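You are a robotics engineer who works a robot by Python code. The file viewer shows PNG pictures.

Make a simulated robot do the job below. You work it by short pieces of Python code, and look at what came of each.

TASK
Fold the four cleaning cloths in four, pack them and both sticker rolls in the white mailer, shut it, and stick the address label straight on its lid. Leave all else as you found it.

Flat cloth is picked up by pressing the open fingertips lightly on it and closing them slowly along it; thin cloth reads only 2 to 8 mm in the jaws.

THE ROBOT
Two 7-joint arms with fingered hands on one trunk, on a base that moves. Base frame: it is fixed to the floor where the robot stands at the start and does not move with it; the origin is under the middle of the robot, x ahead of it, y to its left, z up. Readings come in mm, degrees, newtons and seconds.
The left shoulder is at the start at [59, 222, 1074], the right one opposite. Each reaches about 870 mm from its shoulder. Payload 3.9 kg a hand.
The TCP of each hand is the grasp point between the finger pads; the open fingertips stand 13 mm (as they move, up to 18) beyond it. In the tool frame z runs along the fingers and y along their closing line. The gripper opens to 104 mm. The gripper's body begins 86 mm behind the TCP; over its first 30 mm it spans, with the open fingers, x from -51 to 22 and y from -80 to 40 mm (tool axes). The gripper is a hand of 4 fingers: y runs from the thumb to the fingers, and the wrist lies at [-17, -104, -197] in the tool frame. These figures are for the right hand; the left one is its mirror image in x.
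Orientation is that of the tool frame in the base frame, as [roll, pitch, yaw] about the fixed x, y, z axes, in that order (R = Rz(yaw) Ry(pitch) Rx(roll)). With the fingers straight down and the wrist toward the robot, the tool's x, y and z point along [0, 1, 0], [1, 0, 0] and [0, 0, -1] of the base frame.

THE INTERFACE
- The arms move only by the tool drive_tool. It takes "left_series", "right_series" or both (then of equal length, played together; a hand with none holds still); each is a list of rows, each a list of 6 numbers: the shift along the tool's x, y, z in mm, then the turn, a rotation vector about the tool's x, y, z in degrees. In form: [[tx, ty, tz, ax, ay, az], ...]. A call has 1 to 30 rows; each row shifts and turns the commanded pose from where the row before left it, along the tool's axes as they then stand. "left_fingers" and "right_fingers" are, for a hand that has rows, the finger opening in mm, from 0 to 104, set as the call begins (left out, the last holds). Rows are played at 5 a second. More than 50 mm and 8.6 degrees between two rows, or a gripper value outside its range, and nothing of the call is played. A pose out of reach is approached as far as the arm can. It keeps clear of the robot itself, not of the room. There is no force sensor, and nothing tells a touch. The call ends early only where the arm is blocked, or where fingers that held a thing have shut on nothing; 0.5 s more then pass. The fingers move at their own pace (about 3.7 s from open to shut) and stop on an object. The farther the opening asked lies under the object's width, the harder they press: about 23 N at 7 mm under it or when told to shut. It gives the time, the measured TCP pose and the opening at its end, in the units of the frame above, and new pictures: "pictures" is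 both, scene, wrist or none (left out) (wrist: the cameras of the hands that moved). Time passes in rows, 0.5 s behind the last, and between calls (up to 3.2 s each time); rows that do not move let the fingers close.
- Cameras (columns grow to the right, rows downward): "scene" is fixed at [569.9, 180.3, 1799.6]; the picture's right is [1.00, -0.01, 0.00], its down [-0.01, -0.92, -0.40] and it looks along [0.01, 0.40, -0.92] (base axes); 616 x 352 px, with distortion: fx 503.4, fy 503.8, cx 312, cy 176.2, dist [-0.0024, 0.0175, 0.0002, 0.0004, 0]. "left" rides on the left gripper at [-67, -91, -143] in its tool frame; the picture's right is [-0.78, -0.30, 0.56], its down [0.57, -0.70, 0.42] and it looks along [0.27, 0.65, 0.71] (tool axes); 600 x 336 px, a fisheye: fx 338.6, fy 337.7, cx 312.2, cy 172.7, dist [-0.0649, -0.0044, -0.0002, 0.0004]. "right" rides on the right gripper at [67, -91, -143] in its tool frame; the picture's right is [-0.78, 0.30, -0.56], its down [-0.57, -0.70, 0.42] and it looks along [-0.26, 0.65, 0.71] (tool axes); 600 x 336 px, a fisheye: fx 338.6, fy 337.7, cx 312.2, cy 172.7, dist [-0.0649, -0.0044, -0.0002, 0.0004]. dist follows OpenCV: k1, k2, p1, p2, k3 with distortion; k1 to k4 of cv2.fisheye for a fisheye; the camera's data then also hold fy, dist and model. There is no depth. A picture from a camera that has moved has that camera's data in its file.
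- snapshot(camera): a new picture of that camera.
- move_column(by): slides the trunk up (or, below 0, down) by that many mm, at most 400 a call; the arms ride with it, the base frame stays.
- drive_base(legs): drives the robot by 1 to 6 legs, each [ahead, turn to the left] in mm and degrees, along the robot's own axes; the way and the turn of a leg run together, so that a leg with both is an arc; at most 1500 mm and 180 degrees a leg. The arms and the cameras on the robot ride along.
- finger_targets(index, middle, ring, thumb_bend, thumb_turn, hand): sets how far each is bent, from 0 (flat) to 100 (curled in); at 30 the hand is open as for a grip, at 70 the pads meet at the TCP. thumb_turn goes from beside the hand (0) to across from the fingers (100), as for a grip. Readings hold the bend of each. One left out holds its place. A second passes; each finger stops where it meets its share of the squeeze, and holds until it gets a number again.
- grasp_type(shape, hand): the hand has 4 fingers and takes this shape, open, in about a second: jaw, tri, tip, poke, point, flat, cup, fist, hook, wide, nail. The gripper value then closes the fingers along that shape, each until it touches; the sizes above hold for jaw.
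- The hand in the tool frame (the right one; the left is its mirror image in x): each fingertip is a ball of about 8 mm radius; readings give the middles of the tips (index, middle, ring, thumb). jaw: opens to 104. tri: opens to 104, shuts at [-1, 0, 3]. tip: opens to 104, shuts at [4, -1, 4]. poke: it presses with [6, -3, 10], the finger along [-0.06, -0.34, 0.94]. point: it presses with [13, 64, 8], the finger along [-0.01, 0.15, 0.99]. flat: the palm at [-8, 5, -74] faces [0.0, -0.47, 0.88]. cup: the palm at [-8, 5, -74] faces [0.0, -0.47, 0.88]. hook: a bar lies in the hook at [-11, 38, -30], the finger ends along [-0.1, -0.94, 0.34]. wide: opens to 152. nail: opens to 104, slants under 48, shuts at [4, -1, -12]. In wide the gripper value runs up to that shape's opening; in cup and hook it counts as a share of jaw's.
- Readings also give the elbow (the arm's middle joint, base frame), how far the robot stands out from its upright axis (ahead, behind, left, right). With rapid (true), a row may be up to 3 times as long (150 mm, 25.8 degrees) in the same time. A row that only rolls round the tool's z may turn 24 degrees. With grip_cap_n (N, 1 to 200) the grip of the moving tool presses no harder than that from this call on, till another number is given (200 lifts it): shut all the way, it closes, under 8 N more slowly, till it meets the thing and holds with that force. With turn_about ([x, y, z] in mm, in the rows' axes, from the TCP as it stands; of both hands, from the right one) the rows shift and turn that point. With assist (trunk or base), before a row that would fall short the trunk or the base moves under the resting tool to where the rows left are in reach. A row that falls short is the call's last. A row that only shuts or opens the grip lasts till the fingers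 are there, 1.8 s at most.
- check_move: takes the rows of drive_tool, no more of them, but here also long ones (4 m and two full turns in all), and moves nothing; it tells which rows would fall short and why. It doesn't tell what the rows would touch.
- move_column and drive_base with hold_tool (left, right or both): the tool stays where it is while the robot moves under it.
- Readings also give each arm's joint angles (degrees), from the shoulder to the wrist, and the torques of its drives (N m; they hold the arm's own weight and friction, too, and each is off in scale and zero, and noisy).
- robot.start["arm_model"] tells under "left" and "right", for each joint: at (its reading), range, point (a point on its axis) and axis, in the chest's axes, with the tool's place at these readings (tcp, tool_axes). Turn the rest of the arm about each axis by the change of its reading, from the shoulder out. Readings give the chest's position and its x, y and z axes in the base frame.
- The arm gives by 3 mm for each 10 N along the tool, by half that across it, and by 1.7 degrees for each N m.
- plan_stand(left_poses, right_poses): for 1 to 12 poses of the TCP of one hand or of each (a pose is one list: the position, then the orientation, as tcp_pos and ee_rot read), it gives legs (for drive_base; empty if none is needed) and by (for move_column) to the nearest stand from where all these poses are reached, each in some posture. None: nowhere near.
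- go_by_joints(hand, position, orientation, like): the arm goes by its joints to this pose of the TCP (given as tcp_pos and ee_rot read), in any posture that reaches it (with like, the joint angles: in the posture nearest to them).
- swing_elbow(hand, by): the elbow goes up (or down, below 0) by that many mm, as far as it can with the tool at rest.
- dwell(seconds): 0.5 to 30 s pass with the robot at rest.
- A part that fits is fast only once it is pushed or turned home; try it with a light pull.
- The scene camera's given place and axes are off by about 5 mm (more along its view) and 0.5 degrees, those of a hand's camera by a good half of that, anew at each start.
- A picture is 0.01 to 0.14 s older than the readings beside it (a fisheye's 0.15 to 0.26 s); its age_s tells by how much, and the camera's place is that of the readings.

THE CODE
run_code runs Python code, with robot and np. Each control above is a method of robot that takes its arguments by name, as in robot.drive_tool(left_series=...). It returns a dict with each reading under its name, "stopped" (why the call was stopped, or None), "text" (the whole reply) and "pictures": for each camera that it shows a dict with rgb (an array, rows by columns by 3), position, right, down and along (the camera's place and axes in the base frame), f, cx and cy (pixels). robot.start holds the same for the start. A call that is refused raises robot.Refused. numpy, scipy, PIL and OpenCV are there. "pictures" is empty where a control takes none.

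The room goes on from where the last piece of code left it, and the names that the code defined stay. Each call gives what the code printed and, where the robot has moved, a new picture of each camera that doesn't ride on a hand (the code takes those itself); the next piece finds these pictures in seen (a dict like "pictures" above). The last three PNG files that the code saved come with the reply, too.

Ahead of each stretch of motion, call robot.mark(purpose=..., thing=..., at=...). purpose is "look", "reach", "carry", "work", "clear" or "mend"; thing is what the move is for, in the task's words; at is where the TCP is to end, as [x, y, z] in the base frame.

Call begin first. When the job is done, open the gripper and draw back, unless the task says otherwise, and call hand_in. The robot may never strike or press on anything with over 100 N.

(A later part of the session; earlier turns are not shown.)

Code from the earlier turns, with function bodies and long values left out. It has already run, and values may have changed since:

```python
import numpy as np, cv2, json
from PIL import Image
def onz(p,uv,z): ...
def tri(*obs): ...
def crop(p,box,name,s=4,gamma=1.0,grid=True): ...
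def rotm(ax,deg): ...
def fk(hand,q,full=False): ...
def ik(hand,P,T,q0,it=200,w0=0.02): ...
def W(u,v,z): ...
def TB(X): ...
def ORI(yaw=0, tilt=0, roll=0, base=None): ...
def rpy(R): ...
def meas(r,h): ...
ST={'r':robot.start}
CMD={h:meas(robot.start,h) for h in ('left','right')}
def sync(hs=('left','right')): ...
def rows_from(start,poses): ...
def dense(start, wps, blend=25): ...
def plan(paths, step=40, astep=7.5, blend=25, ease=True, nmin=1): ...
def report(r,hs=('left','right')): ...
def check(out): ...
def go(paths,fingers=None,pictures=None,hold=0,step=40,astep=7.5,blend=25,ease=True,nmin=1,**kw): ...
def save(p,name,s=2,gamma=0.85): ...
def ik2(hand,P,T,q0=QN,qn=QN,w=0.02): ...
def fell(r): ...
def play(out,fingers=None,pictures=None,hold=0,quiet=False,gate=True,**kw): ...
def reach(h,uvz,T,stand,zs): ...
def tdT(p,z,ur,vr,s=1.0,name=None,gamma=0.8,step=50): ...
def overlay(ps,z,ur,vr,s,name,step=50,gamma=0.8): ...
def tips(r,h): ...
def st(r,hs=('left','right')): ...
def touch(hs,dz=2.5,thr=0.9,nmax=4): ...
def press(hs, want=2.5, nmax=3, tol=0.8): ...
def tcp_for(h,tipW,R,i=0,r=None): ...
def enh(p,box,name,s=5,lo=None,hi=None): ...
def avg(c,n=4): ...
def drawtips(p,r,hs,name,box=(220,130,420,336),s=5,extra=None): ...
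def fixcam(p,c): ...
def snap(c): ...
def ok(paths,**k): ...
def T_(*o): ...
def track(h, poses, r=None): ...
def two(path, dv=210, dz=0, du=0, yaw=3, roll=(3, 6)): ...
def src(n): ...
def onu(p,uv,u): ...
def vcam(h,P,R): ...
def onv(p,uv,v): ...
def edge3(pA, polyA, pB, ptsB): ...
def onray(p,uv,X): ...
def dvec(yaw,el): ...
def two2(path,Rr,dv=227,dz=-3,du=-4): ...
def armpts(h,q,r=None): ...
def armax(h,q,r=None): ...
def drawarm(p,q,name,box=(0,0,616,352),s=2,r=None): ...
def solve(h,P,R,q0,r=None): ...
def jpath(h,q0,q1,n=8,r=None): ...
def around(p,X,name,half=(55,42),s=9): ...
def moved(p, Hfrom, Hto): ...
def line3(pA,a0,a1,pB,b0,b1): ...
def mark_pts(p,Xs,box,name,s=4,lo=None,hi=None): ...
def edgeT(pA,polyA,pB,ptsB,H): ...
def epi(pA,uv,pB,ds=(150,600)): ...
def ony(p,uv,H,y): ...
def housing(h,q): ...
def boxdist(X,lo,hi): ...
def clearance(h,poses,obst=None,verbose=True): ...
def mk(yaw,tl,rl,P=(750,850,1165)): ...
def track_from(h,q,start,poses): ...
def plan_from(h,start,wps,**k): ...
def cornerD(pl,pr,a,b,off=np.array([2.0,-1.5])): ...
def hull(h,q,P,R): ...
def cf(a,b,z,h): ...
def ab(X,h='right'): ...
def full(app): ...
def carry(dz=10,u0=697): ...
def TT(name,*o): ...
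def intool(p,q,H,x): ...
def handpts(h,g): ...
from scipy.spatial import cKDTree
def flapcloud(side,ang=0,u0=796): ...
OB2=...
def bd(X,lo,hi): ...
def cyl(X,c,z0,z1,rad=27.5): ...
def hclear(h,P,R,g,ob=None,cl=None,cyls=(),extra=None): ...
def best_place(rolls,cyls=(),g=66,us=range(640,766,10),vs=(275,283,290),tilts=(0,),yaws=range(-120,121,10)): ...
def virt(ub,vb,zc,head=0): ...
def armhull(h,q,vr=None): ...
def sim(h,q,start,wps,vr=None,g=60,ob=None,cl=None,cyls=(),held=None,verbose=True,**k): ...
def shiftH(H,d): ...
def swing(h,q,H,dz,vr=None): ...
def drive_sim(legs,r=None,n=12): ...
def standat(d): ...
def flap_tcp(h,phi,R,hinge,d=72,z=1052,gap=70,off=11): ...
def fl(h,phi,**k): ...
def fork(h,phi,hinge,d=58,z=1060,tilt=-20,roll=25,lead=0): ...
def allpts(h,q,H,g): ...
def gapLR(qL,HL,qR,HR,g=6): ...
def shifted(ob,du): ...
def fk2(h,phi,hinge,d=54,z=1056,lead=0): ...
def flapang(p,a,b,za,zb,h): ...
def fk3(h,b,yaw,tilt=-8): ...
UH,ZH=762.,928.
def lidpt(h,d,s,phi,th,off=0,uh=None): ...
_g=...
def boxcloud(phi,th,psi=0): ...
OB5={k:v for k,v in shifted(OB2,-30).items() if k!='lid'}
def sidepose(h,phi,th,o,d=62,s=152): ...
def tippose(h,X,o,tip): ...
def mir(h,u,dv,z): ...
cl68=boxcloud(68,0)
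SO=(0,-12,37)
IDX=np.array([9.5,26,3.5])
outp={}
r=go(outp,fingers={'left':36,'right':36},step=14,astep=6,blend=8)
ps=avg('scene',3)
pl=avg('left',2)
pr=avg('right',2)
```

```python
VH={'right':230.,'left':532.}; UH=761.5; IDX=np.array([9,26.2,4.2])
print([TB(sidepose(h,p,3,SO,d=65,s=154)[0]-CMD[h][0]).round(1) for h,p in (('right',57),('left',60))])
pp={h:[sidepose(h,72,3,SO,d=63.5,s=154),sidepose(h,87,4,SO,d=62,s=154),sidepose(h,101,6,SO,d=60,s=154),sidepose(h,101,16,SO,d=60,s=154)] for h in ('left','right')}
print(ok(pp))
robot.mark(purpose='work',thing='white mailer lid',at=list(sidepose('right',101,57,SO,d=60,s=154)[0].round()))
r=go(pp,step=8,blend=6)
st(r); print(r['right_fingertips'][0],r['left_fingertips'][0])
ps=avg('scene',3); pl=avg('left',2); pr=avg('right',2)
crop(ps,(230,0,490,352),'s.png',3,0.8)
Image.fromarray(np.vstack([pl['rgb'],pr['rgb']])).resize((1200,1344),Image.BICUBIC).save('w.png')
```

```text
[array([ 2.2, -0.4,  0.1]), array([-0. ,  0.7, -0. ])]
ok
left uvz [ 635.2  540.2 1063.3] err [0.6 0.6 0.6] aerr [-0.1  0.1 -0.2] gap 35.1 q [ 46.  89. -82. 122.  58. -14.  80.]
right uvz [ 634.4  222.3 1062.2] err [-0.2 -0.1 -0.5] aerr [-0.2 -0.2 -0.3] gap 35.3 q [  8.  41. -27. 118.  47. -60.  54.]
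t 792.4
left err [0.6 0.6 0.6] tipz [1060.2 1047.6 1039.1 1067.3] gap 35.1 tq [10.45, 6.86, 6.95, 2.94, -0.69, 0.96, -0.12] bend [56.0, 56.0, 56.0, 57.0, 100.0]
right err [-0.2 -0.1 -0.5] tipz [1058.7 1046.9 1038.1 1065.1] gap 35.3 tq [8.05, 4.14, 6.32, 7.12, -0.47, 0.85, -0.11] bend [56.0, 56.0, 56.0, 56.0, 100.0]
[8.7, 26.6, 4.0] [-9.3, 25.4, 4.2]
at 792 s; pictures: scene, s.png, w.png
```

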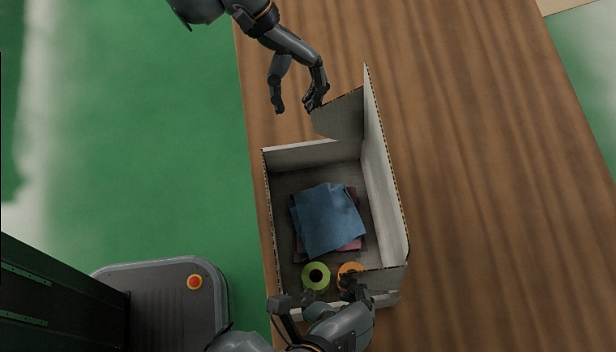

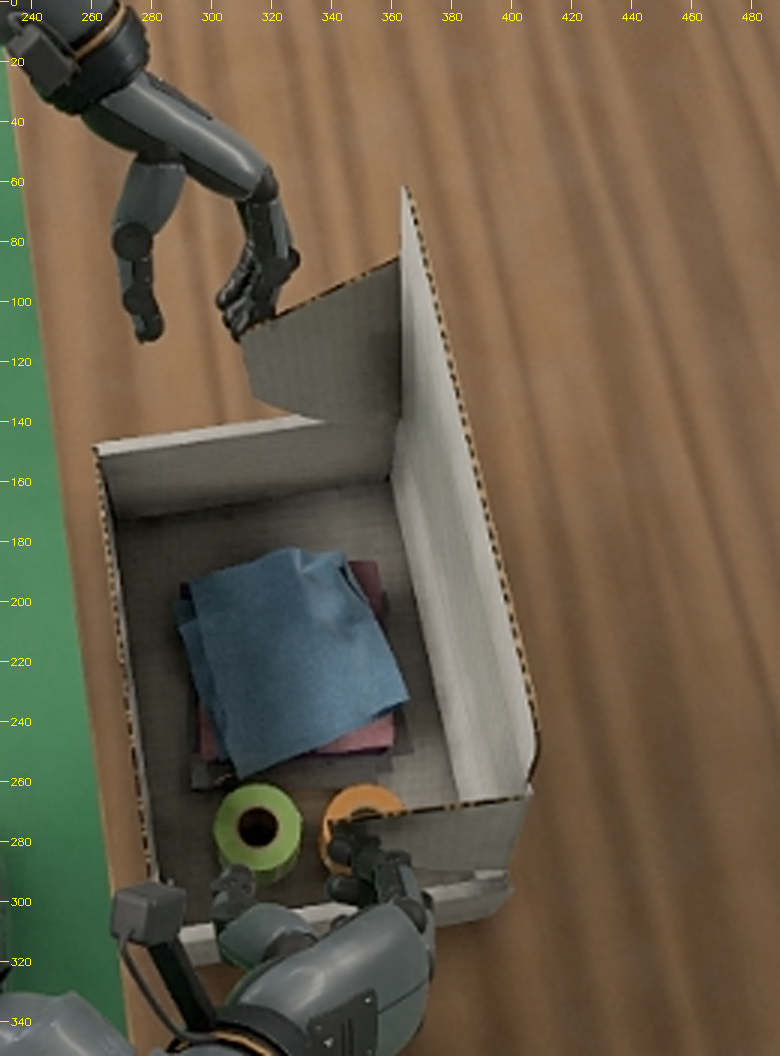

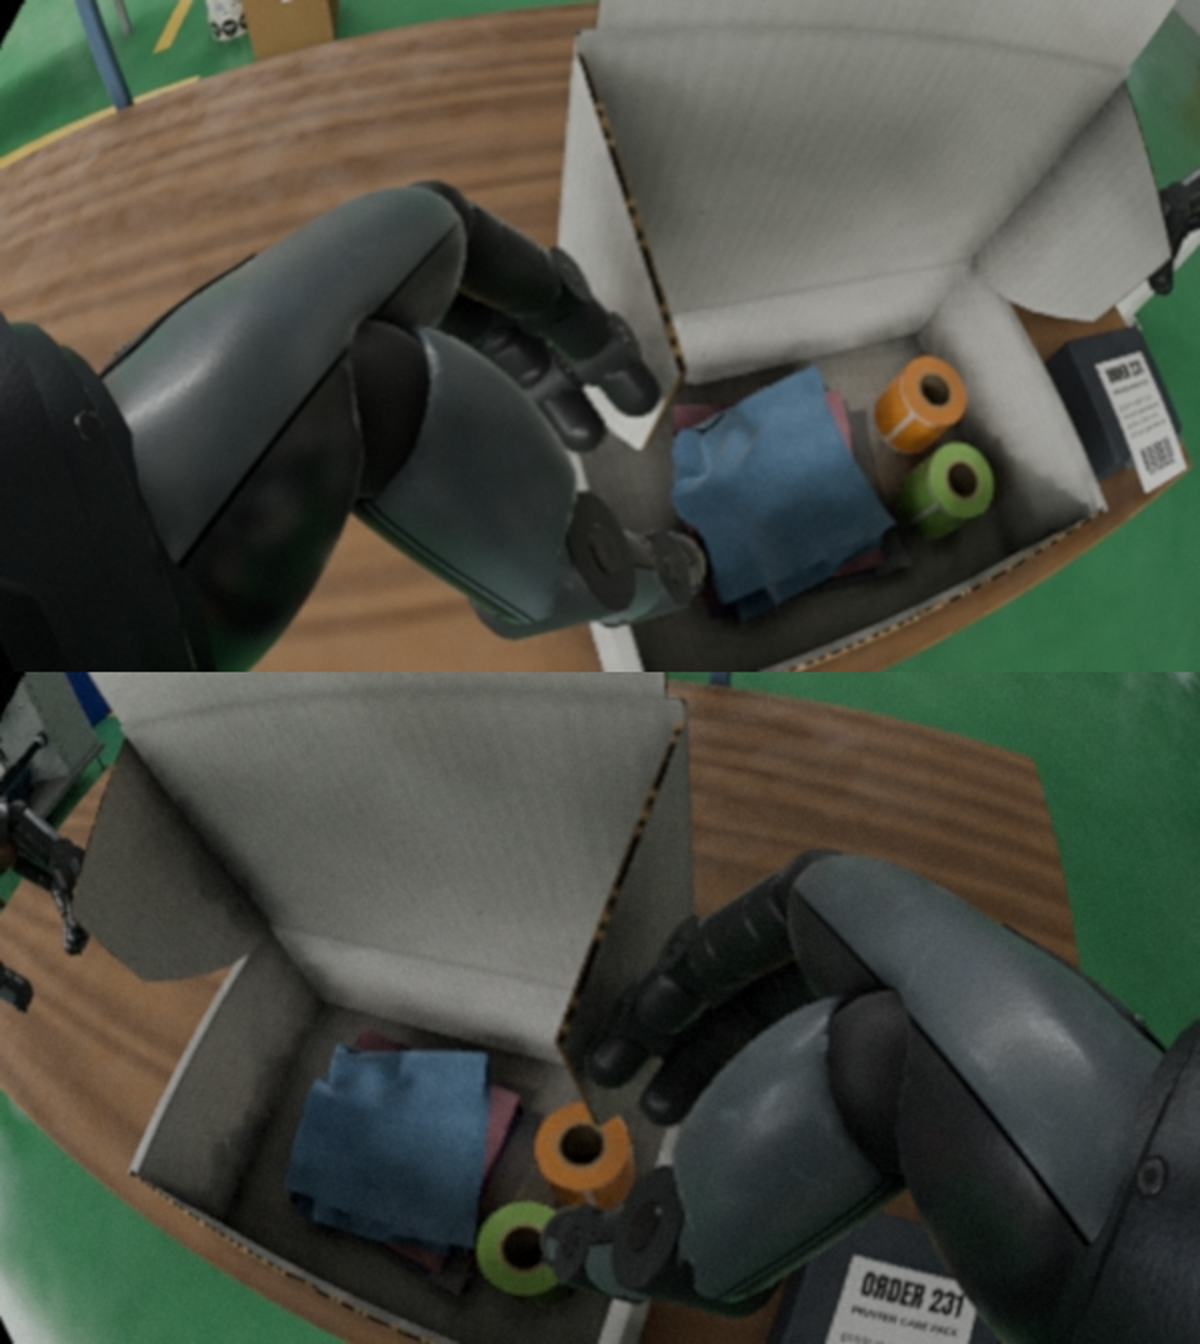

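```python
flapang(ps,(404.5,265.5),(339,273.5),1127,1087,'right'); flapang(ps,(361.5,86),(309.5,111),1127,1087,'left')
flapang(pr,(341,29),(280,184),1127,1087,'right')
flapang(pl,(291,28),(341,187),1125,1085,'left')
print('box scene',[TB(onz(ps,q,926)).round(1).tolist() for q in [(260.3,148),(399,294)]])
print(tips(r,'right').round(1),tips(r,'left').round(1))
for h in ('left','right'): print(r[h+'_joint angles'],TB(r[h+'_elbow']).round())
```

```text
right root [ 740.   233.8 1127. ] pt [ 654.1  245.9 1087. ] phi 98.0 len 87
left root [ 740.1  524.9 1127. ] pt [ 655.2  516.8 1087. ] phi 95.5 len 85
right root [ 729.3  226.9 1127. ] pt [ 650.1  240.2 1087. ] phi 99.5 len 80
left root [ 733.6  529.3 1125. ] pt [ 650.   523.2 1085. ] phi 94.2 len 84
box scene [[[562.4, 545.7, 926.0]], [[763.8, 228.8, 926.0]]]
[[ 660.9  231.5 1058.7]
 [ 657.   215.4 1046.9]
 [ 656.   196.9 1038.1]
 [ 606.9  224.2 1065.1]] [[ 660.5  530.2 1060.2]
 [ 658.2  547.3 1047.6]
 [ 656.9  565.7 1039.1]
 [ 608.4  538.2 1067.3]]
[45.9, 89.2, -82.4, 121.9, 57.6, -14.1, 79.7] [ 321.  840. 1420.]
[8.2, 41.2, -27.3, 118.1, 46.6, -59.9, 54.0] [ 246.  -58. 1190.]
at 792 s; pictures: none, as the robot has not moved
```

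```python
VH={'right':230.,'left':529.}
def tipsg(g): t=g/2+8; return np.array([8.5+0.05*(t-26),t,4.]),np.array([0,-t-1,3.])
def lidframe(h,X,th):
    sg=1 if h=='right' else -1; t=np.radians(th); du=X[0]-UH; dz=X[2]-ZH
    return np.array([-du*np.cos(t)-dz*np.sin(t), -du*np.sin(t)+dz*np.cos(t), sg*(X[1]-VH[h])])   # d (in front), s (along), inward
def fromlid(h,d,s,lat,th):
    sg=1 if h=='right' else -1; t=np.radians(th)
    return np.array([UH-s*np.sin(t)-d*np.cos(t),VH[h]+sg*lat,ZH+s*np.cos(t)-d*np.sin(t)])
def ipose(h,d,s,lat,th,o,g): return tippose(h,fromlid(h,d,s,lat,th),o,tipsg(g)[0])
def strad(h,th,s,o,g=60,phi=98,di=-10.5):
    # index behind the lid, thumb on the flap at angle phi
    sg=1 if h=='right' else -1; H=ipose(h,di,s,15,th,o,g); T=lidframe(h,TB(H[0]+H[1]@(tipsg(g)[1]*[sg,1,1])),th)
    want=T[0]*np.tan(np.radians(phi-90))-9.6
    return ipose(h,di,s,15+want-T[2],th,o,g)
def show(h,H,th,g,phi=98):
    sg=1 if h=='right' else -1; I,T=[lidframe(h,TB(H[0]+H[1]@(x*[sg,1,1])),th).round() for x in tipsg(g)]
    cl=boxcloud(phi,th); hp=handpts(h,g); X=TB(H[0]+hp[:,:3]@H[1].T)
    df=cl[h].query(X)[0]-hp[:,3]-1.5; dl=cl['lid'].query(X)[0]-hp[:,3]-1.5
    print(th,'index',I,'thumb',T,'flap',[(int(i),round(df[i])) for i in np.argsort(df)[:3]],'lid',[(int(i),round(dl[i])) for i in np.argsort(dl)[:3]],'rim',round((bd(X,*OB5['wallR' if h=='right' else 'wallL'])-hp[:,3]).min()))
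h='right'
TR=[(60,143,-4,(-2,-12,37),40),(25,145,-10,(-8,-10,37),48),(-8,148,-14,(-8,-8,37),56),(-24,150,-10,(-3,-5,37),60),(-20,150,12,(8,-3,36),60)]
for d,s,lat,o,g in TR: show(h,ipose(h,d,s,lat,8,o,g),8,g,phi=92)
ARC=[(8,150,(12,-2,36)),(20,146,(12,4,36)),(32,140,(12,10,36)),(44,133,(12,15,36)),(56,125,(12,19,36))]
for th,s,o in ARC: show(h,strad(h,th,s,o),th,60)
for h in ('left','right'):
    q=np.array(r[h+'_joint angles'])
    if h=='left': q=swing(h,q,CMD[h],-220); print('swung',q.round())
    w=[ipose(h,d,s,lat,8,o,g) for d,s,lat,o,g in TR]+[strad(h,th,s,o) for th,s,o in ARC]
    sim(h,q,CMD[h],w,g=60,ob=OB5,cl={},step=10)
```

```text
8 index [ 60. 143.  -4.] thumb [115. 158.  -9.] flap [(4, -5), (3, 3), (9, 11)] lid [(2, 33), (3, 40), (1, 42)] rim 106
8 index [ 25. 145. -10.] thumb [ 89. 161.  -9.] flap [(4, 0), (18, 2), (3, 9)] lid [(3, 15), (4, 16), (2, 20)] rim 114
8 index [ -8. 148. -14.] thumb [ 64. 164. -12.] flap [(18, 4), (4, 7), (17, 14)] lid [(4, 6), (3, 18), (9, 20)] rim 122
8 index [-24. 150. -10.] thumb [ 52. 163. -14.] flap [(18, 6), (17, 16), (4, 18)] lid [(4, 16), (9, 23), (3, 26)] rim 125
8 index [-20. 150.  12.] thumb [ 55. 160.  -7.] flap [(18, -2), (17, 9), (9, 12)] lid [(4, 10), (9, 10), (3, 17)] rim 121
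8 index [-11. 150.  23.] thumb [ 63. 158.  -1.] flap [(18, -1), (9, 5), (14, 8)] lid [(4, 1), (9, 2), (14, 7)] rim 120
20 index [-11. 146.  23.] thumb [ 62. 162.  -1.] flap [(18, -1), (9, 4), (14, 6)] lid [(9, 0), (4, 1), (14, 5)] rim 111
32 index [-10. 140.  22.] thumb [ 60. 163.  -1.] flap [(18, -1), (9, 3), (14, 4)] lid [(9, -1), (4, 1), (14, 3)] rim 94
44 index [-11. 133.  21.] thumb [ 57. 164.  -2.] flap [(18, -1), (9, 1), (14, 2)] lid [(9, -3), (4, 1), (14, 2)] rim 73
56 index [-10. 125.  20.] thumb [ 52. 165.  -2.] flap [(9, -1), (18, -1), (14, 1)] lid [(9, -4), (4, 1), (14, 2)] rim 43
swung [ -4.  45. -11. 120.  57. -61.  43.]
left 26 rows; err 0.0 q [-13.  39. -13. 111.  76. -30. -10.] elbow [ 178.  747. 1183.] |J6|min 30.0 {}
right 26 rows; err 0.0 q [ -1.  41. -33. 110.  55. -21.  13.] elbow [ 197.  -53. 1180.] |J6|min 21.0 {}
at 792 s; pictures: none, as the robot has not moved
```

```python
robot.mark(purpose='mend',thing='white mailer lid',at=list(strad('right',8,150,(12,-2,36))[0].round()))
r=robot.swing_elbow(hand='left',by=-210); ST['r']=r; print(r['stopped'],r['left_joint angles']); st(r,['left'])
TR=[(60,143,-3,(-2,-12,37),60),(25,145,-9,(-8,-10,37),60),(-8,148,-15,(-9,-8,37),60),(-25,150,-12,(-4,-5,37),60),(-22,150,12,(8,-3,36),60)]
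pp={h:[ipose(h,d,s,lat,8,o,g) for d,s,lat,o,g in TR]+[strad(h,8,150,(12,-2,36),di=-16)] for h in ('left','right')}
print(ok(pp))
r=go(pp,fingers={'left':60,'right':60},step=10,astep=4,blend=6)
st(r); print(tips(r,'right').round(1),tips(r,'left').round(1))
ps=avg('scene',3); pl=avg('left',2); pr=avg('right',2)
crop(ps,(230,0,490,352),'s.png',3,0.8)
Image.fromarray(np.vstack([pl['rgb'],pr['rgb']])).resize((1200,1344),Image.BICUBIC).save('w.png')
```

```text
None [-3.4, 49.0, -12.5, 119.7, 58.5, -57.6, 45.1]
left err [0.2 0.9 0.5] tipz [1060.3 1047.6 1039.2 1067.2] gap 35.3 tq [8.42, 7.03, 6.21, 6.85, -0.61, 0.97, 0.03] bend [56.0, 56.0, 56.0, 57.0, 100.0]
ok
left uvz [ 721.7  524.3 1078.2] err [0.5 0.1 0.2] aerr [-0.1 -0.2 -0.1] gap 61.4 q [ 14.  46. -18. 102.  70. -55.  24.]
right uvz [ 721.2  234.3 1078.1] err [-0.1 -0.6  0.1] aerr [0.  0.  0.1] gap 61.5 q [ 24.  39. -30. 100.  61. -53.  32.]
t 798.1
left err [0.5 0.1 0.2] tipz [1079.5 1067.4 1057.3 1076.3] gap 61.4 tq [12.05, 7.06, 7.08, 6.04, -0.54, 0.86, 0.03] bend [47.0, 47.0, 47.0, 46.0, 100.0]
right err [-0.1 -0.6  0.1] tipz [1079.3 1067.1 1057.6 1077.1] gap 61.5 tq [11.34, 4.38, 7.29, 6.44, -0.64, 0.93, -0.02] bend [46.0, 47.0, 47.0, 47.0, 100.0]
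[[ 756.9  252.4 1079.3]
 [ 758.7  236.6 1067.1]
 [ 763.1  216.  1057.6]
 [ 682.4  227.5 1077.1]] [[ 755.8  506.  1079.5]
 [ 759.4  522.1 1067.4]
 [ 763.6  542.2 1057.3]
 [ 684.1  530.8 1076.3]]
at 798 s; pictures: scene, s.png, w.png
```

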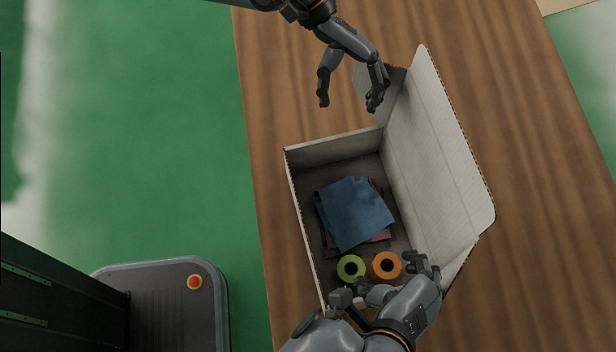

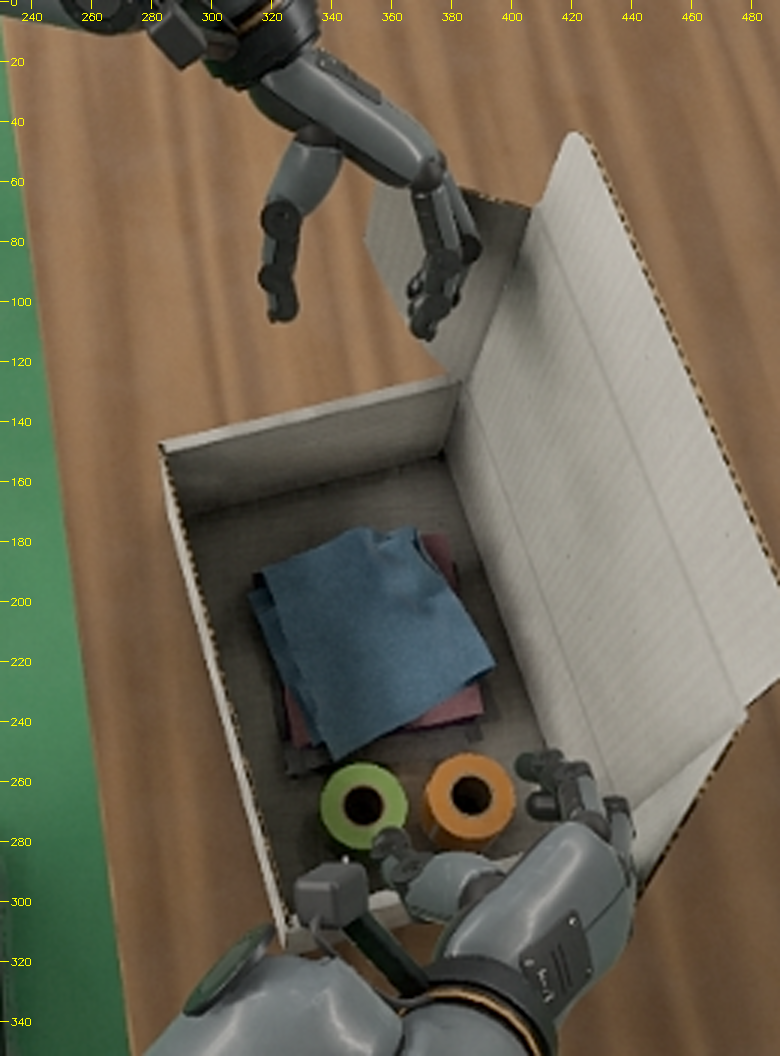

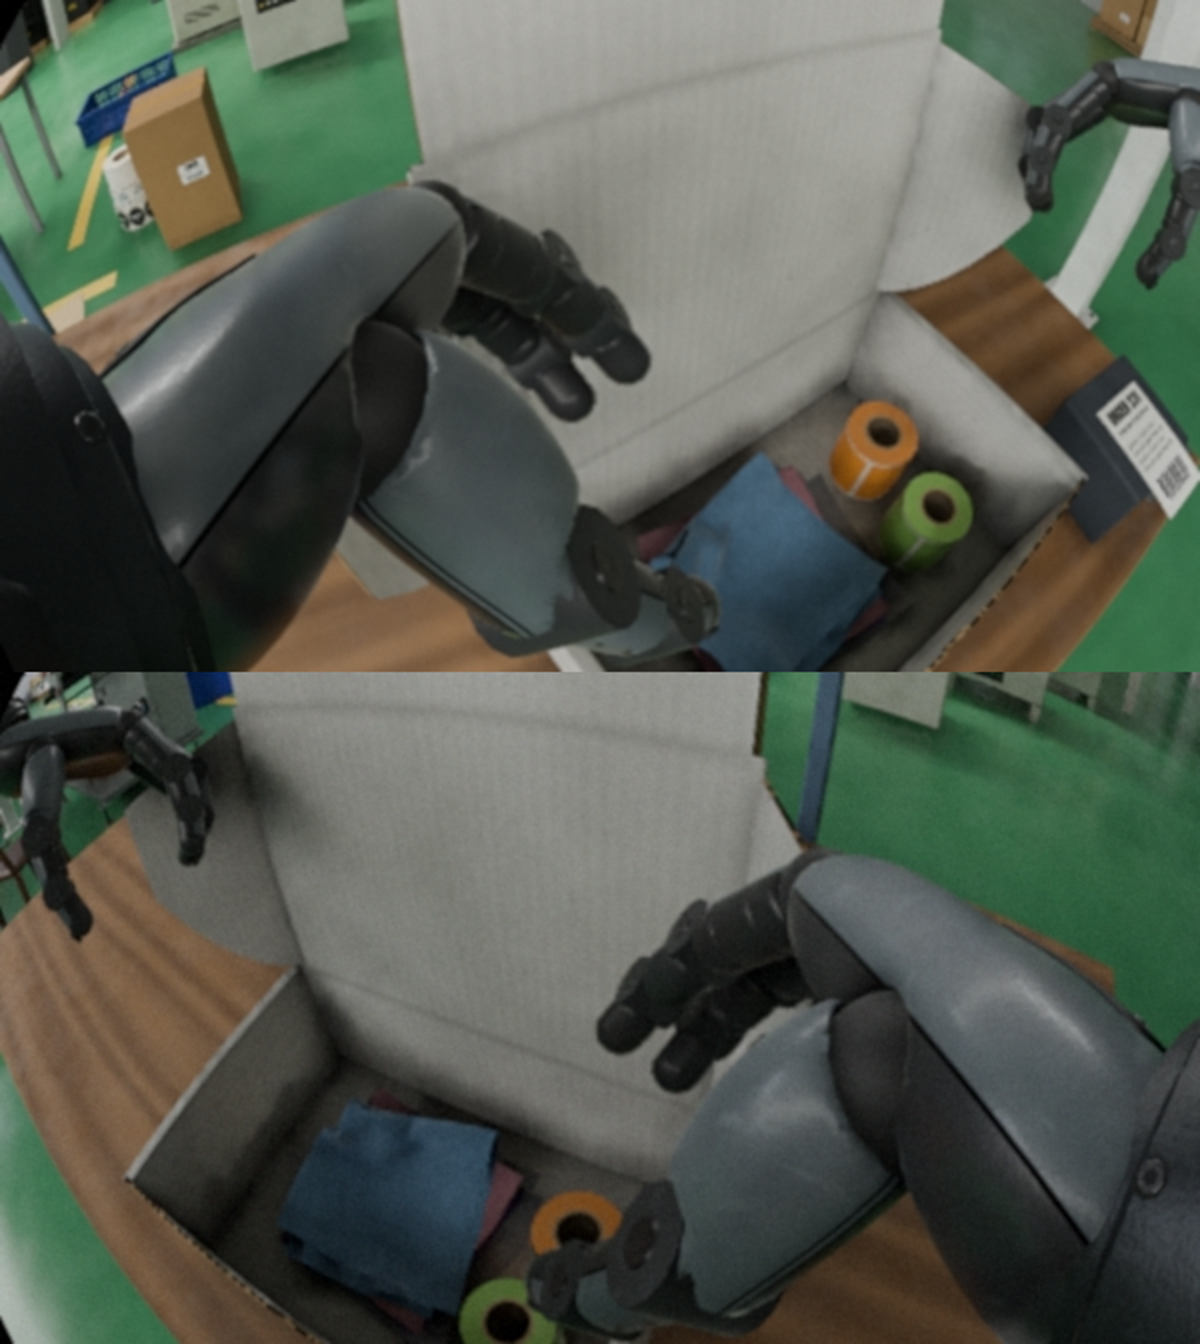

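```python
ps=avg('scene',6)
crop(ps,(270,30,510,330),'s.png',4,0.8)
crop(pl,(400,0,600,260),'a.png',4,0.7); crop(pr,(0,0,200,300),'b.png',4,0.7)
```

```text
at 798 s; pictures: s.png, a.png, b.png
```

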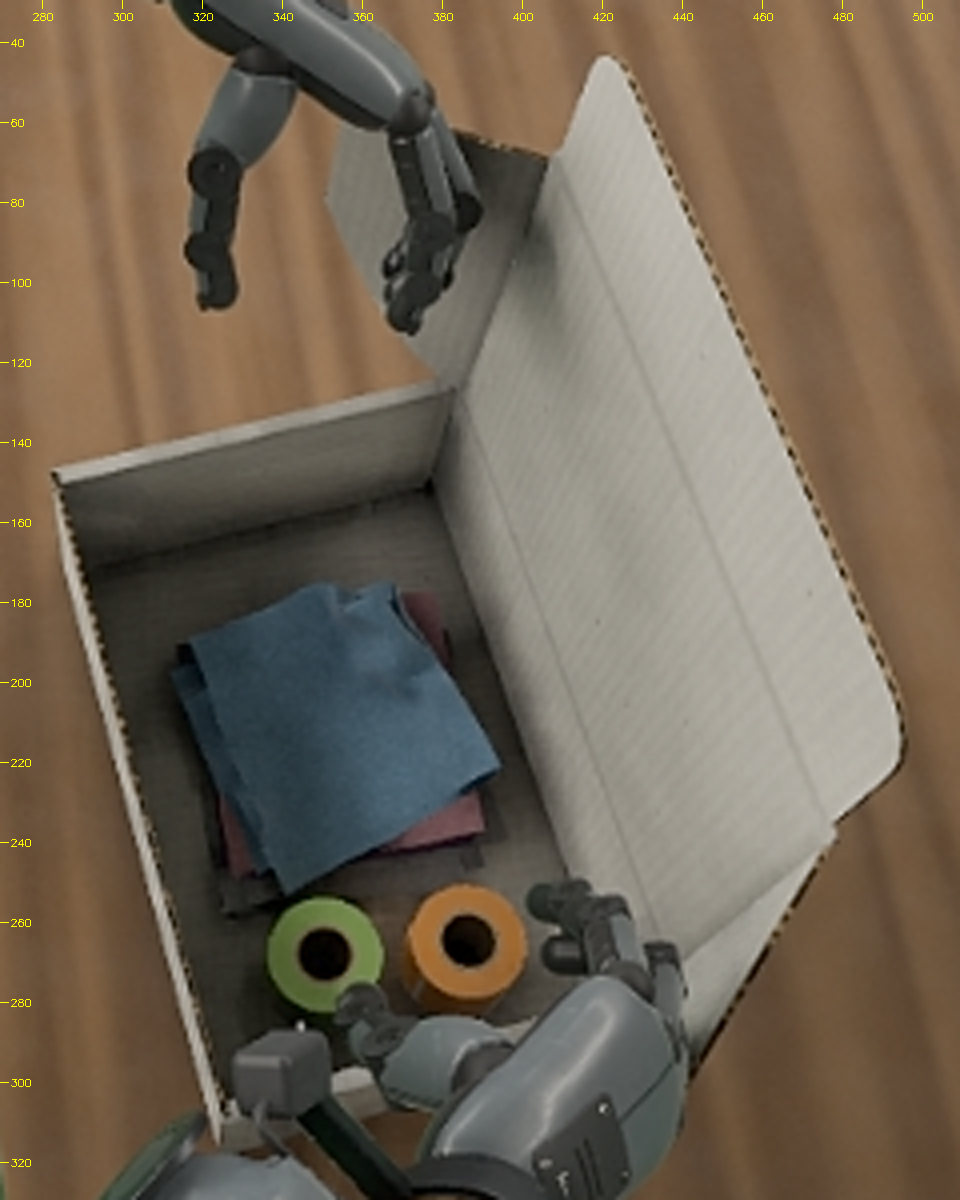

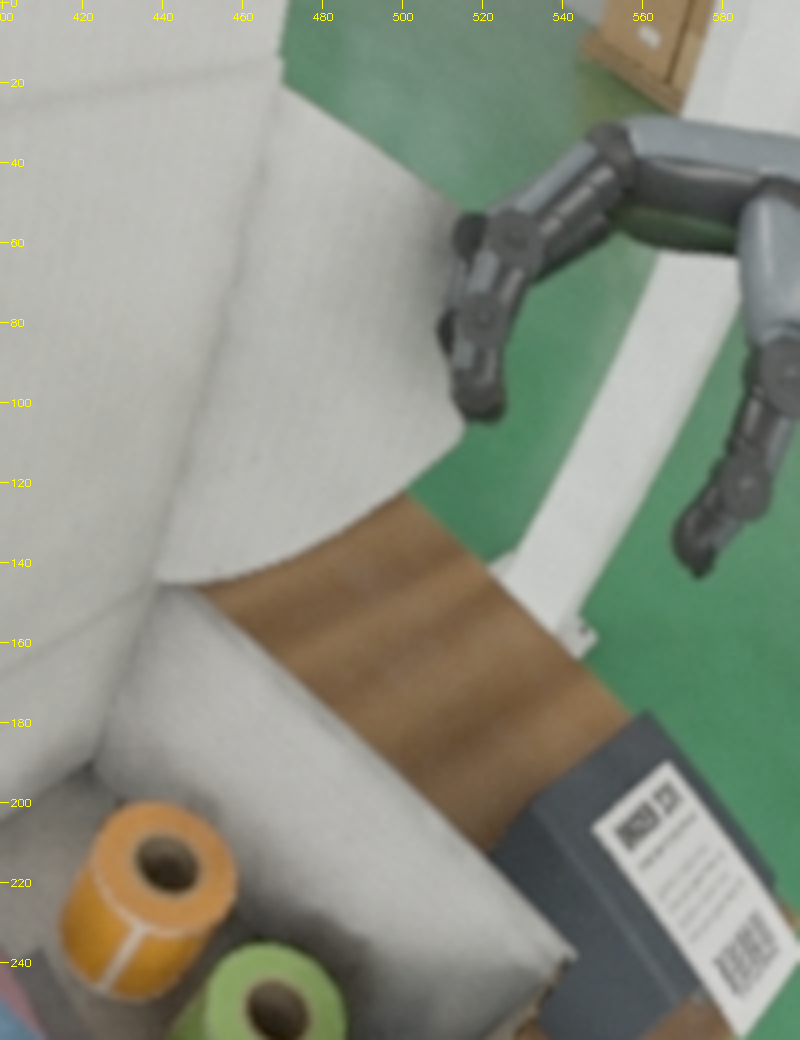

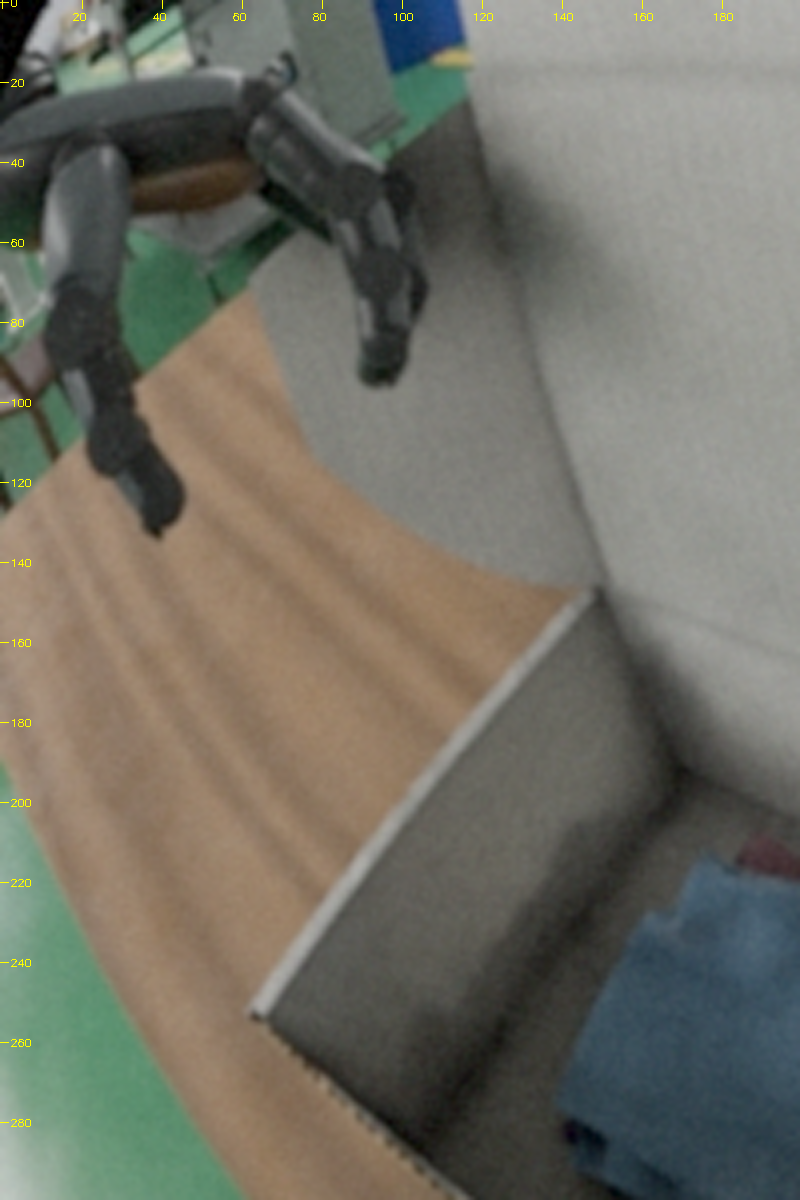

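```python
FLc=TB(onz(ps,(282,147),926))[0]; FRc=TB(onz(ps,(323.5,309),926))[0]; BLc=TB(onz(ps,(382,124),926))[0]
print('scene',FLc.round(1),FRc.round(1),BLc.round(1),'yaw',np.degrees(np.arctan2(*(BLc-FLc)[1::-1])).round(1),np.degrees(np.arctan2(-(FLc-FRc)[0],(FLc-FRc)[1])).round(1))
TT('front-left top',(ps,(282,147)),(pr,(62,253)))
TT('front-right top',(ps,(323.5,309)),(pl,(543,239)))
TT('left crease foot',(ps,(384,125)),(pr,(150,145)))
TT('left crease top',(ps,(407,68.5)),(pr,(116,24)))
TT('right crease top',(ps,(478,239)),(pl,(470,21)))
TT('right crease top',(pr,(384,57)),(pl,(470,21)))
TT('left flap c2',(ps,(351,80)),(pr,(79,115)))
TT('left flap tip',(ps,(354.5,58)),(pr,(62,69)))
print('right crease foot',TB(onz(pl,(439,145),930)).round(1),'right flap c2',TB(onz(pl,(515,109),1022)).round(1))
print('right flap edge scene',TB(onz(ps,(478,239),1128)).round(),TB(onz(ps,(442,297),1100)).round())
```

```text
scene [604.3 541.1 926. ] [631.5 224.8 926. ] [807.1 559.7 926. ] yaw 5.2 4.9
front-left top [600.4 538.7 927.9] 2.7
front-right top [632.5 225.3 922.5] 0.6
left crease foot [810.4 560.4 920.3] 0.9
left crease top [ 821.1  550.9 1119.6] 0.2
right crease top [ 849.   254.2 1117.1] 2.4
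right crease top [ 851.3  246.3 1115.1] 3.0
left flap c2 [ 746.5  612.5 1015.8] 0.9
left flap tip [ 747.3  602.7 1094.8] 0.4
right crease foot [[833.  256.9 930. ]] right flap c2 [[ 774.1  197.1 1022. ]]
right flap edge scene [[ 848.  253. 1128.]] [[ 786.  188. 1100.]]
at 798 s; pictures: none, as the robot has not moved
```

```python
print('R own: crease top',TB(onz(pr,(384,57),1128)).round(1),'lid corner',TB(onz(pr,(382,44),1135)).round(1),' L own: lid corner',TB(onz(pl,(206,86),1133)).round(1))
for u in (845,850): print(onu(pr,(384,57),u).round(1), onu(pl,(206,86),u-27).round(1))
BX={'c':np.array([816.,396.]),'b':5.0,'w':149.5}
def bxR(): b=np.radians(BX['b']); return np.array([np.cos(b),np.sin(b)]),np.array([-np.sin(b),np.cos(b)])
def frombox(a,l,z):
    ea_,el=bxR(); p=BX['c']+a*ea_+l*el; return np.array([p[0],p[1],z])
def tobox(X):
    ea_,el=bxR(); X=np.array(X,float); d=X[...,:2]-BX['c']; return np.stack([d@ea_,d@el,X[...,2]],-1)
def fromlid(h,d,s,lat,th):
    sg=1 if h=='right' else -1; t=np.radians(th)
    return frombox(-s*np.sin(t)-d*np.cos(t),-sg*(BX['w']-lat),ZH+s*np.cos(t)-d*np.sin(t))
def lidframe(h,X,th):
    sg=1 if h=='right' else -1; t=np.radians(th); a,l,z=tobox(X); dz=z-ZH
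    return np.array([-a*np.cos(t)-dz*np.sin(t),-a*np.sin(t)+dz*np.cos(t),BX['w']+sg*l])
def lidpt(h,d,s,phi,th,off=0):
    a=np.radians(phi); return fromlid(h,d*np.sin(a)-off*np.cos(a),s,-d*np.cos(a)-off*np.sin(a),th)
def tippose(h,X,o,tip):
    sg=1 if h=='right' else -1; R=ORI(BX['b']+sg*o[0],o[1],sg*o[2]); return (W(*X)-R@(np.array(tip)*[sg,1,1]),R)
def boxcloud(phi,th,psi=0,walls=True):
    ph=phi if isinstance(phi,dict) else {'right':phi,'left':phi}
    out={h:cKDTree(np.array([lidpt(h,d,s,ph[h],th) for d,s in _g])) for h in ('right','left')}
    t=np.radians(th); p=np.radians(th+psi); L=[(-s*np.sin(t),ZH+s*np.cos(t)) for s in np.arange(0,205,5)]
    T=[(L[-1][0]-s*np.sin(p),L[-1][1]+s*np.cos(p)) for s in np.arange(2,83,5)]
    out['lid']=cKDTree(np.array([frombox(a,l,z) for a,z in L for l in np.linspace(-149,149,61)]))
    out['tuck']=cKDTree(np.array([frombox(a,l,z) for a,z in T for l in np.linspace(-144,144,59)]))
    if walls:
        zs=np.arange(824,926,5.)
        out['walls']=cKDTree(np.array([frombox(a,l,z) for z in zs for a in np.arange(-200,1,5.) for l in (-158,-153,153,158)]+[frombox(a,l,z) for z in zs for a in (-199,0) for l in np.arange(-158,159,5.)]))
    return out
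OB6={k:OB2[k] for k in ('table','disp','label')}
def tpose(h,d,s,phi,th,o,g,off=9.6): return tippose(h,lidpt(h,d,s,phi,th,off),o,tipsg(g)[1])
clN=boxcloud({'right':48,'left':45},-4); SO=(12,-2,36)
ov={}
for h in ('left','right'):
    print(h,'index now',lidframe(h,tips(r,h)[0],-4).round())
    ov[h]=[ipose(h,78,185,8,-4,(10,-2,36),60),ipose(h,62,232,-22,-4,(10,-2,34),60),ipose(h,-15,232,-52,-4,(10,-2,34),60),ipose(h,-48,200,-52,-4,SO,60),tpose(h,62,155,46,-4,SO,60,off=26)]
    q=np.array(r[h+'_joint angles']); sim(h,q,CMD[h],ov[h],g=60,ob=OB6,cl=clN,step=8)
print(ok(ov))
```

```text
R own: crease top [[ 833.4  240.8 1128. ]] lid corner [[ 837.7  244.4 1135. ]]  L own: lid corner [[ 806.4  547.1 1133. ]]
[[ 845.   244.1 1121.3]] [[ 818.   545.4 1125.6]]
[[ 850.   245.6 1118.4]] [[ 823.   544.6 1122.5]]
left index now [ 61. 148.  35.]
left 35 rows; err 0.0 q [ 31.  43. -16.  73.  78. -58.  10.] elbow [ 386.  736. 1248.] |J6|min 55.0 {'left': (-8, 0, 11), 'lid': (29, 0, 12), 'tuck': (37, 18, 4)}
right index now [ 82. 146.  12.]
right 34 rows; err 0.0 q [ 55.  26. -28.  45.  82. -59.  -4.] elbow [ 451.   44. 1292.] |J6|min 54.0 {'right': (-5, 0, 11), 'tuck': (36, 18, 4)}
ok
at 798 s; pictures: scene
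```

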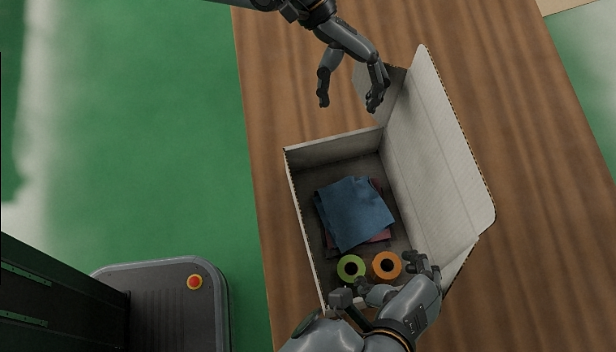

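```python
BX['c']=np.array([816.,394.])
clN=boxcloud({'right':55,'left':55},-3.5)
for h in ('left','right'):
    d0,s0,l0=lidframe(h,tips(r,h)[0],-3.5)
    ov[h]=[ipose(h,d0+16,185,l0-4,-3.5,(10,-2,36),60),ipose(h,66,236,-22,-3.5,(10,-2,34),60),ipose(h,-10,236,-52,-3.5,(10,-2,34),60),ipose(h,-46,205,-54,-3.5,SO,60),tpose(h,62,158,44,-3.5,SO,60,off=26)]
    sim(h,np.array(r[h+'_joint angles']),ov[h][0],ov[h][1:],g=60,ob=OB6,cl=clN,step=8,verbose=True)
print(ok(ov))
r=go(ov,step=[14,24,28,24,20],blend=16)
st(r)
ps=avg('scene',4); pl=avg('left',2); pr=avg('right',2)
crop(ps,(270,0,530,352),'s.png',3,0.8)
Image.fromarray(np.vstack([pl['rgb'],pr['rgb']])).resize((1200,1344),Image.BICUBIC).save('w.png')
```

```text
left 31 rows; err 0.0 q [ 31.  43. -16.  73.  78. -58.  11.] elbow [ 387.  737. 1250.] |J6|min 56.0 {'left': (2, 0, 12), 'tuck': (38, 14, 4)}
right 31 rows; err 0.0 q [ 55.  26. -28.  45.  82. -59.  -4.] elbow [ 452.   43. 1294.] |J6|min 58.0 {'right': (8, 0, 13), 'tuck': (38, 14, 4)}
ok
left uvz [ 822.3  601.  1088.7] err [ 0.4 -0.1  0.4] aerr [-0.  -0.1 -0.2] gap 61.4 q [ 31.  43. -16.  74.  77. -58.  10.]
right uvz [ 857.6  190.5 1087.4] err [-0.2 -0.6 -0.9] aerr [ 0.  -0.  -0.1] gap 61.5 q [ 55.  26. -27.  45.  81. -59.  -4.]
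t 801.5
left err [ 0.4 -0.1  0.4] tipz [1090.  1077.9 1067.7 1086.8] gap 61.4 tq [15.32, 9.24, 6.54, 7.19, -0.35, 0.74, 0.06] bend [47.0, 47.0, 47.0, 46.0, 100.0]
right err [-0.2 -0.6 -0.9] tipz [1088.6 1076.5 1067.  1086.3] gap 61.5 tq [17.74, 6.44, 4.81, 6.45, -0.1, 0.55, -0.02] bend [46.0, 47.0, 47.0, 47.0, 100.0]
at 802 s; pictures: scene, s.png, w.png
```

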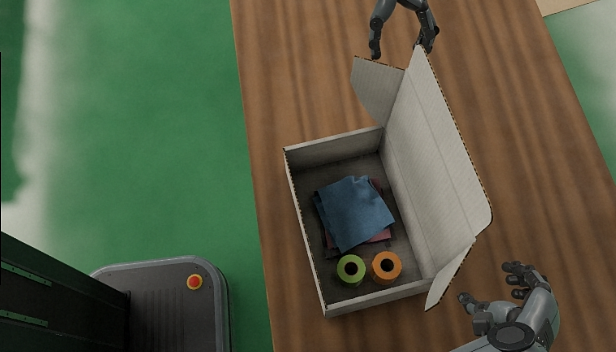

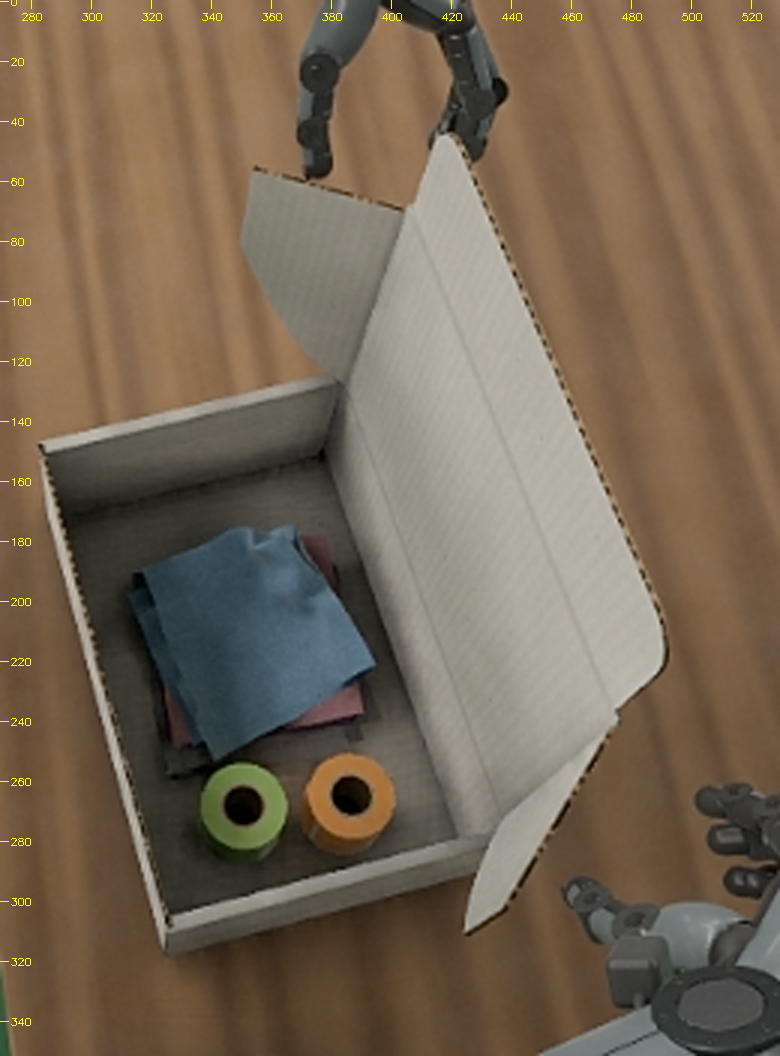

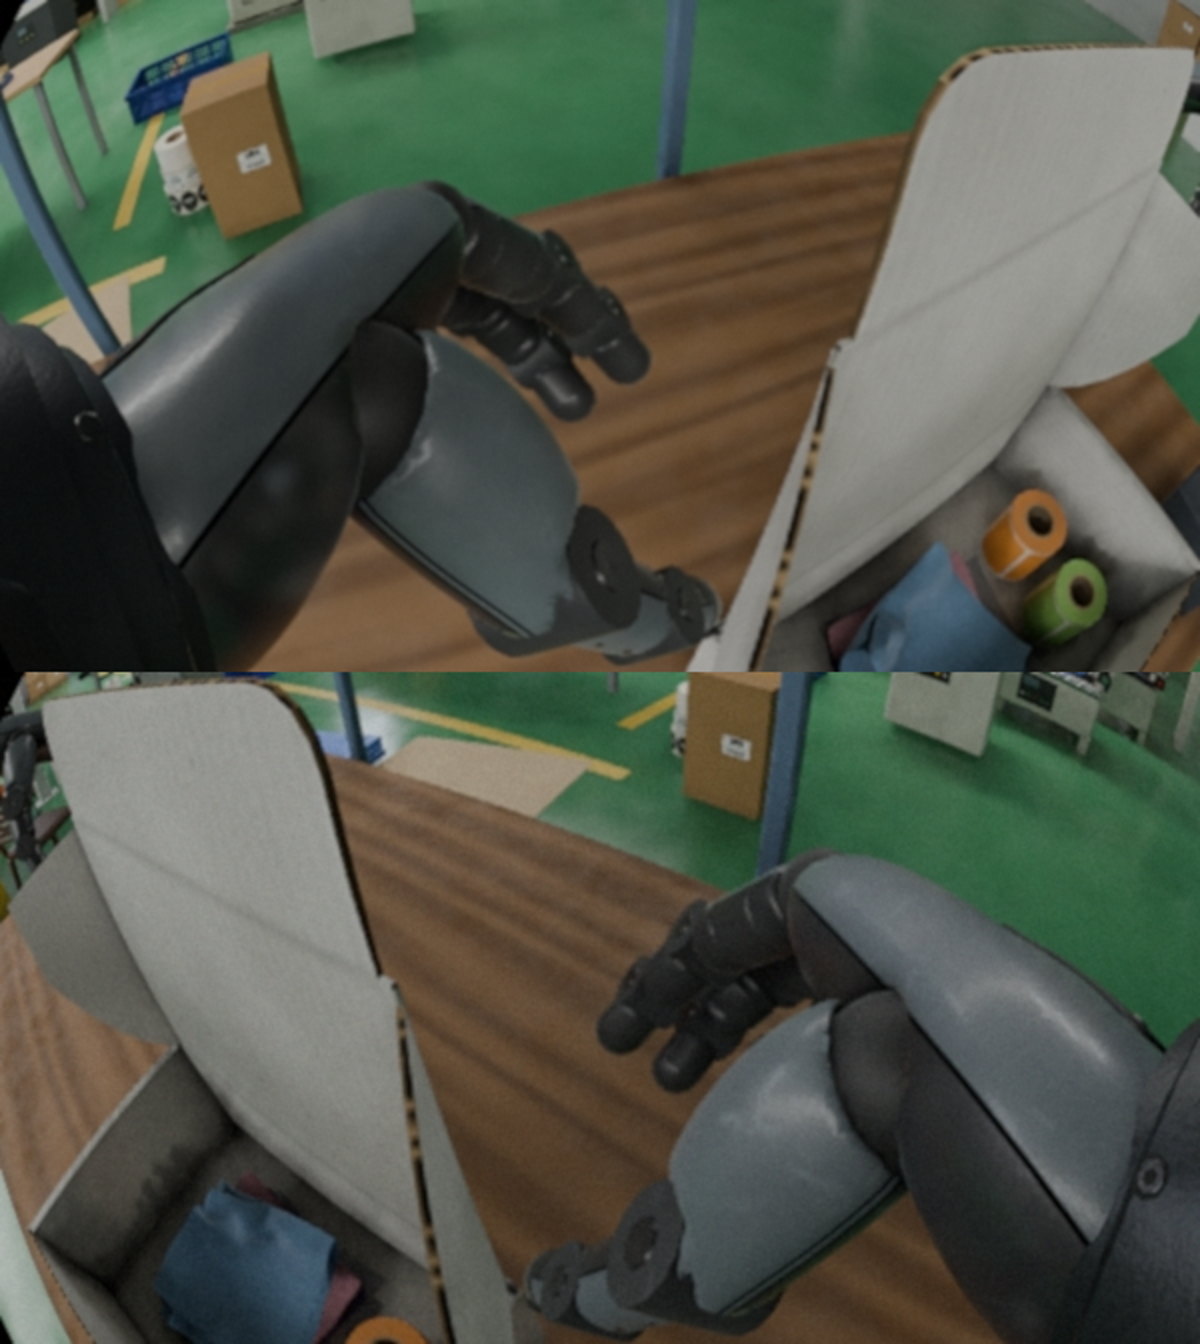

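```python
flapang(ps,(475,238.5),(438,302),1126,1094,'right'); flapang(ps,(404.5,69.5),(354,55.5),1126,1094,'left')
flapang(pr,(200,170),(220,334),1126,1103,'right')
flapang(pl,(416,183),(380,334),1124,1101,'left')
for n,X in (('R lid corner',TB(onz(pr,(197,155),1134))[0]),('L lid corner',TB(onz(pl,(418,172),1132))[0]),('R cam left foot',TB(onz(pr,(88,187),928))[0]),('L cam right foot',TB(onz(pl,(526,194),928))[0]),('R cam FL',TB(onz(pr,(15,280),926))[0])):
    print(n,X.round(1),tobox(X).round(1))
print('scene',[tobox(TB(onz(ps,q,926))[0]).round(1).tolist() for q in [(282,147),(323.5,309),(382,124)]])
print('thumbs',[lidframe(h,tips(r,h)[3],-2).round() for h in ('right','left')])
```

```text
right root [ 845.4  255.2 1126. ] pt [ 780.9  183.6 1094. ] phi 42.0 len 96
left root [ 814.8  545.2 1126. ] pt [ 747.1  608.6 1094. ] phi 46.9 len 93
right root [ 840.5  243.2 1126. ] pt [ 786.9  188.9 1103. ] phi 44.6 len 76
left root [ 810.3  551.9 1124. ] pt [ 757.3  598.6 1101. ] phi 48.6 len 71
R lid corner [ 842.7  244.7 1134. ] [  13.6 -151.1 1134. ]
L lid corner [ 810.9  552.7 1132. ] [   8.8  158.6 1132. ]
R cam left foot [801.6 552.2 928. ] [ -0.5 158.9 928. ]
L cam right foot [830.1 259.9 928. ] [   2.4 -134.9  928. ]
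R cam FL [597.8 538.5 926. ] [-204.8  163.   926. ]
scene [[-198.1, 165.0, 926.0], [-198.6, -152.4, 926.0], [5.6, 165.8, 926.0]]
thumbs [array([ 21., 158., -63.]), array([ 19., 158., -63.])]
at 802 s; pictures: none, as the robot has not moved
```

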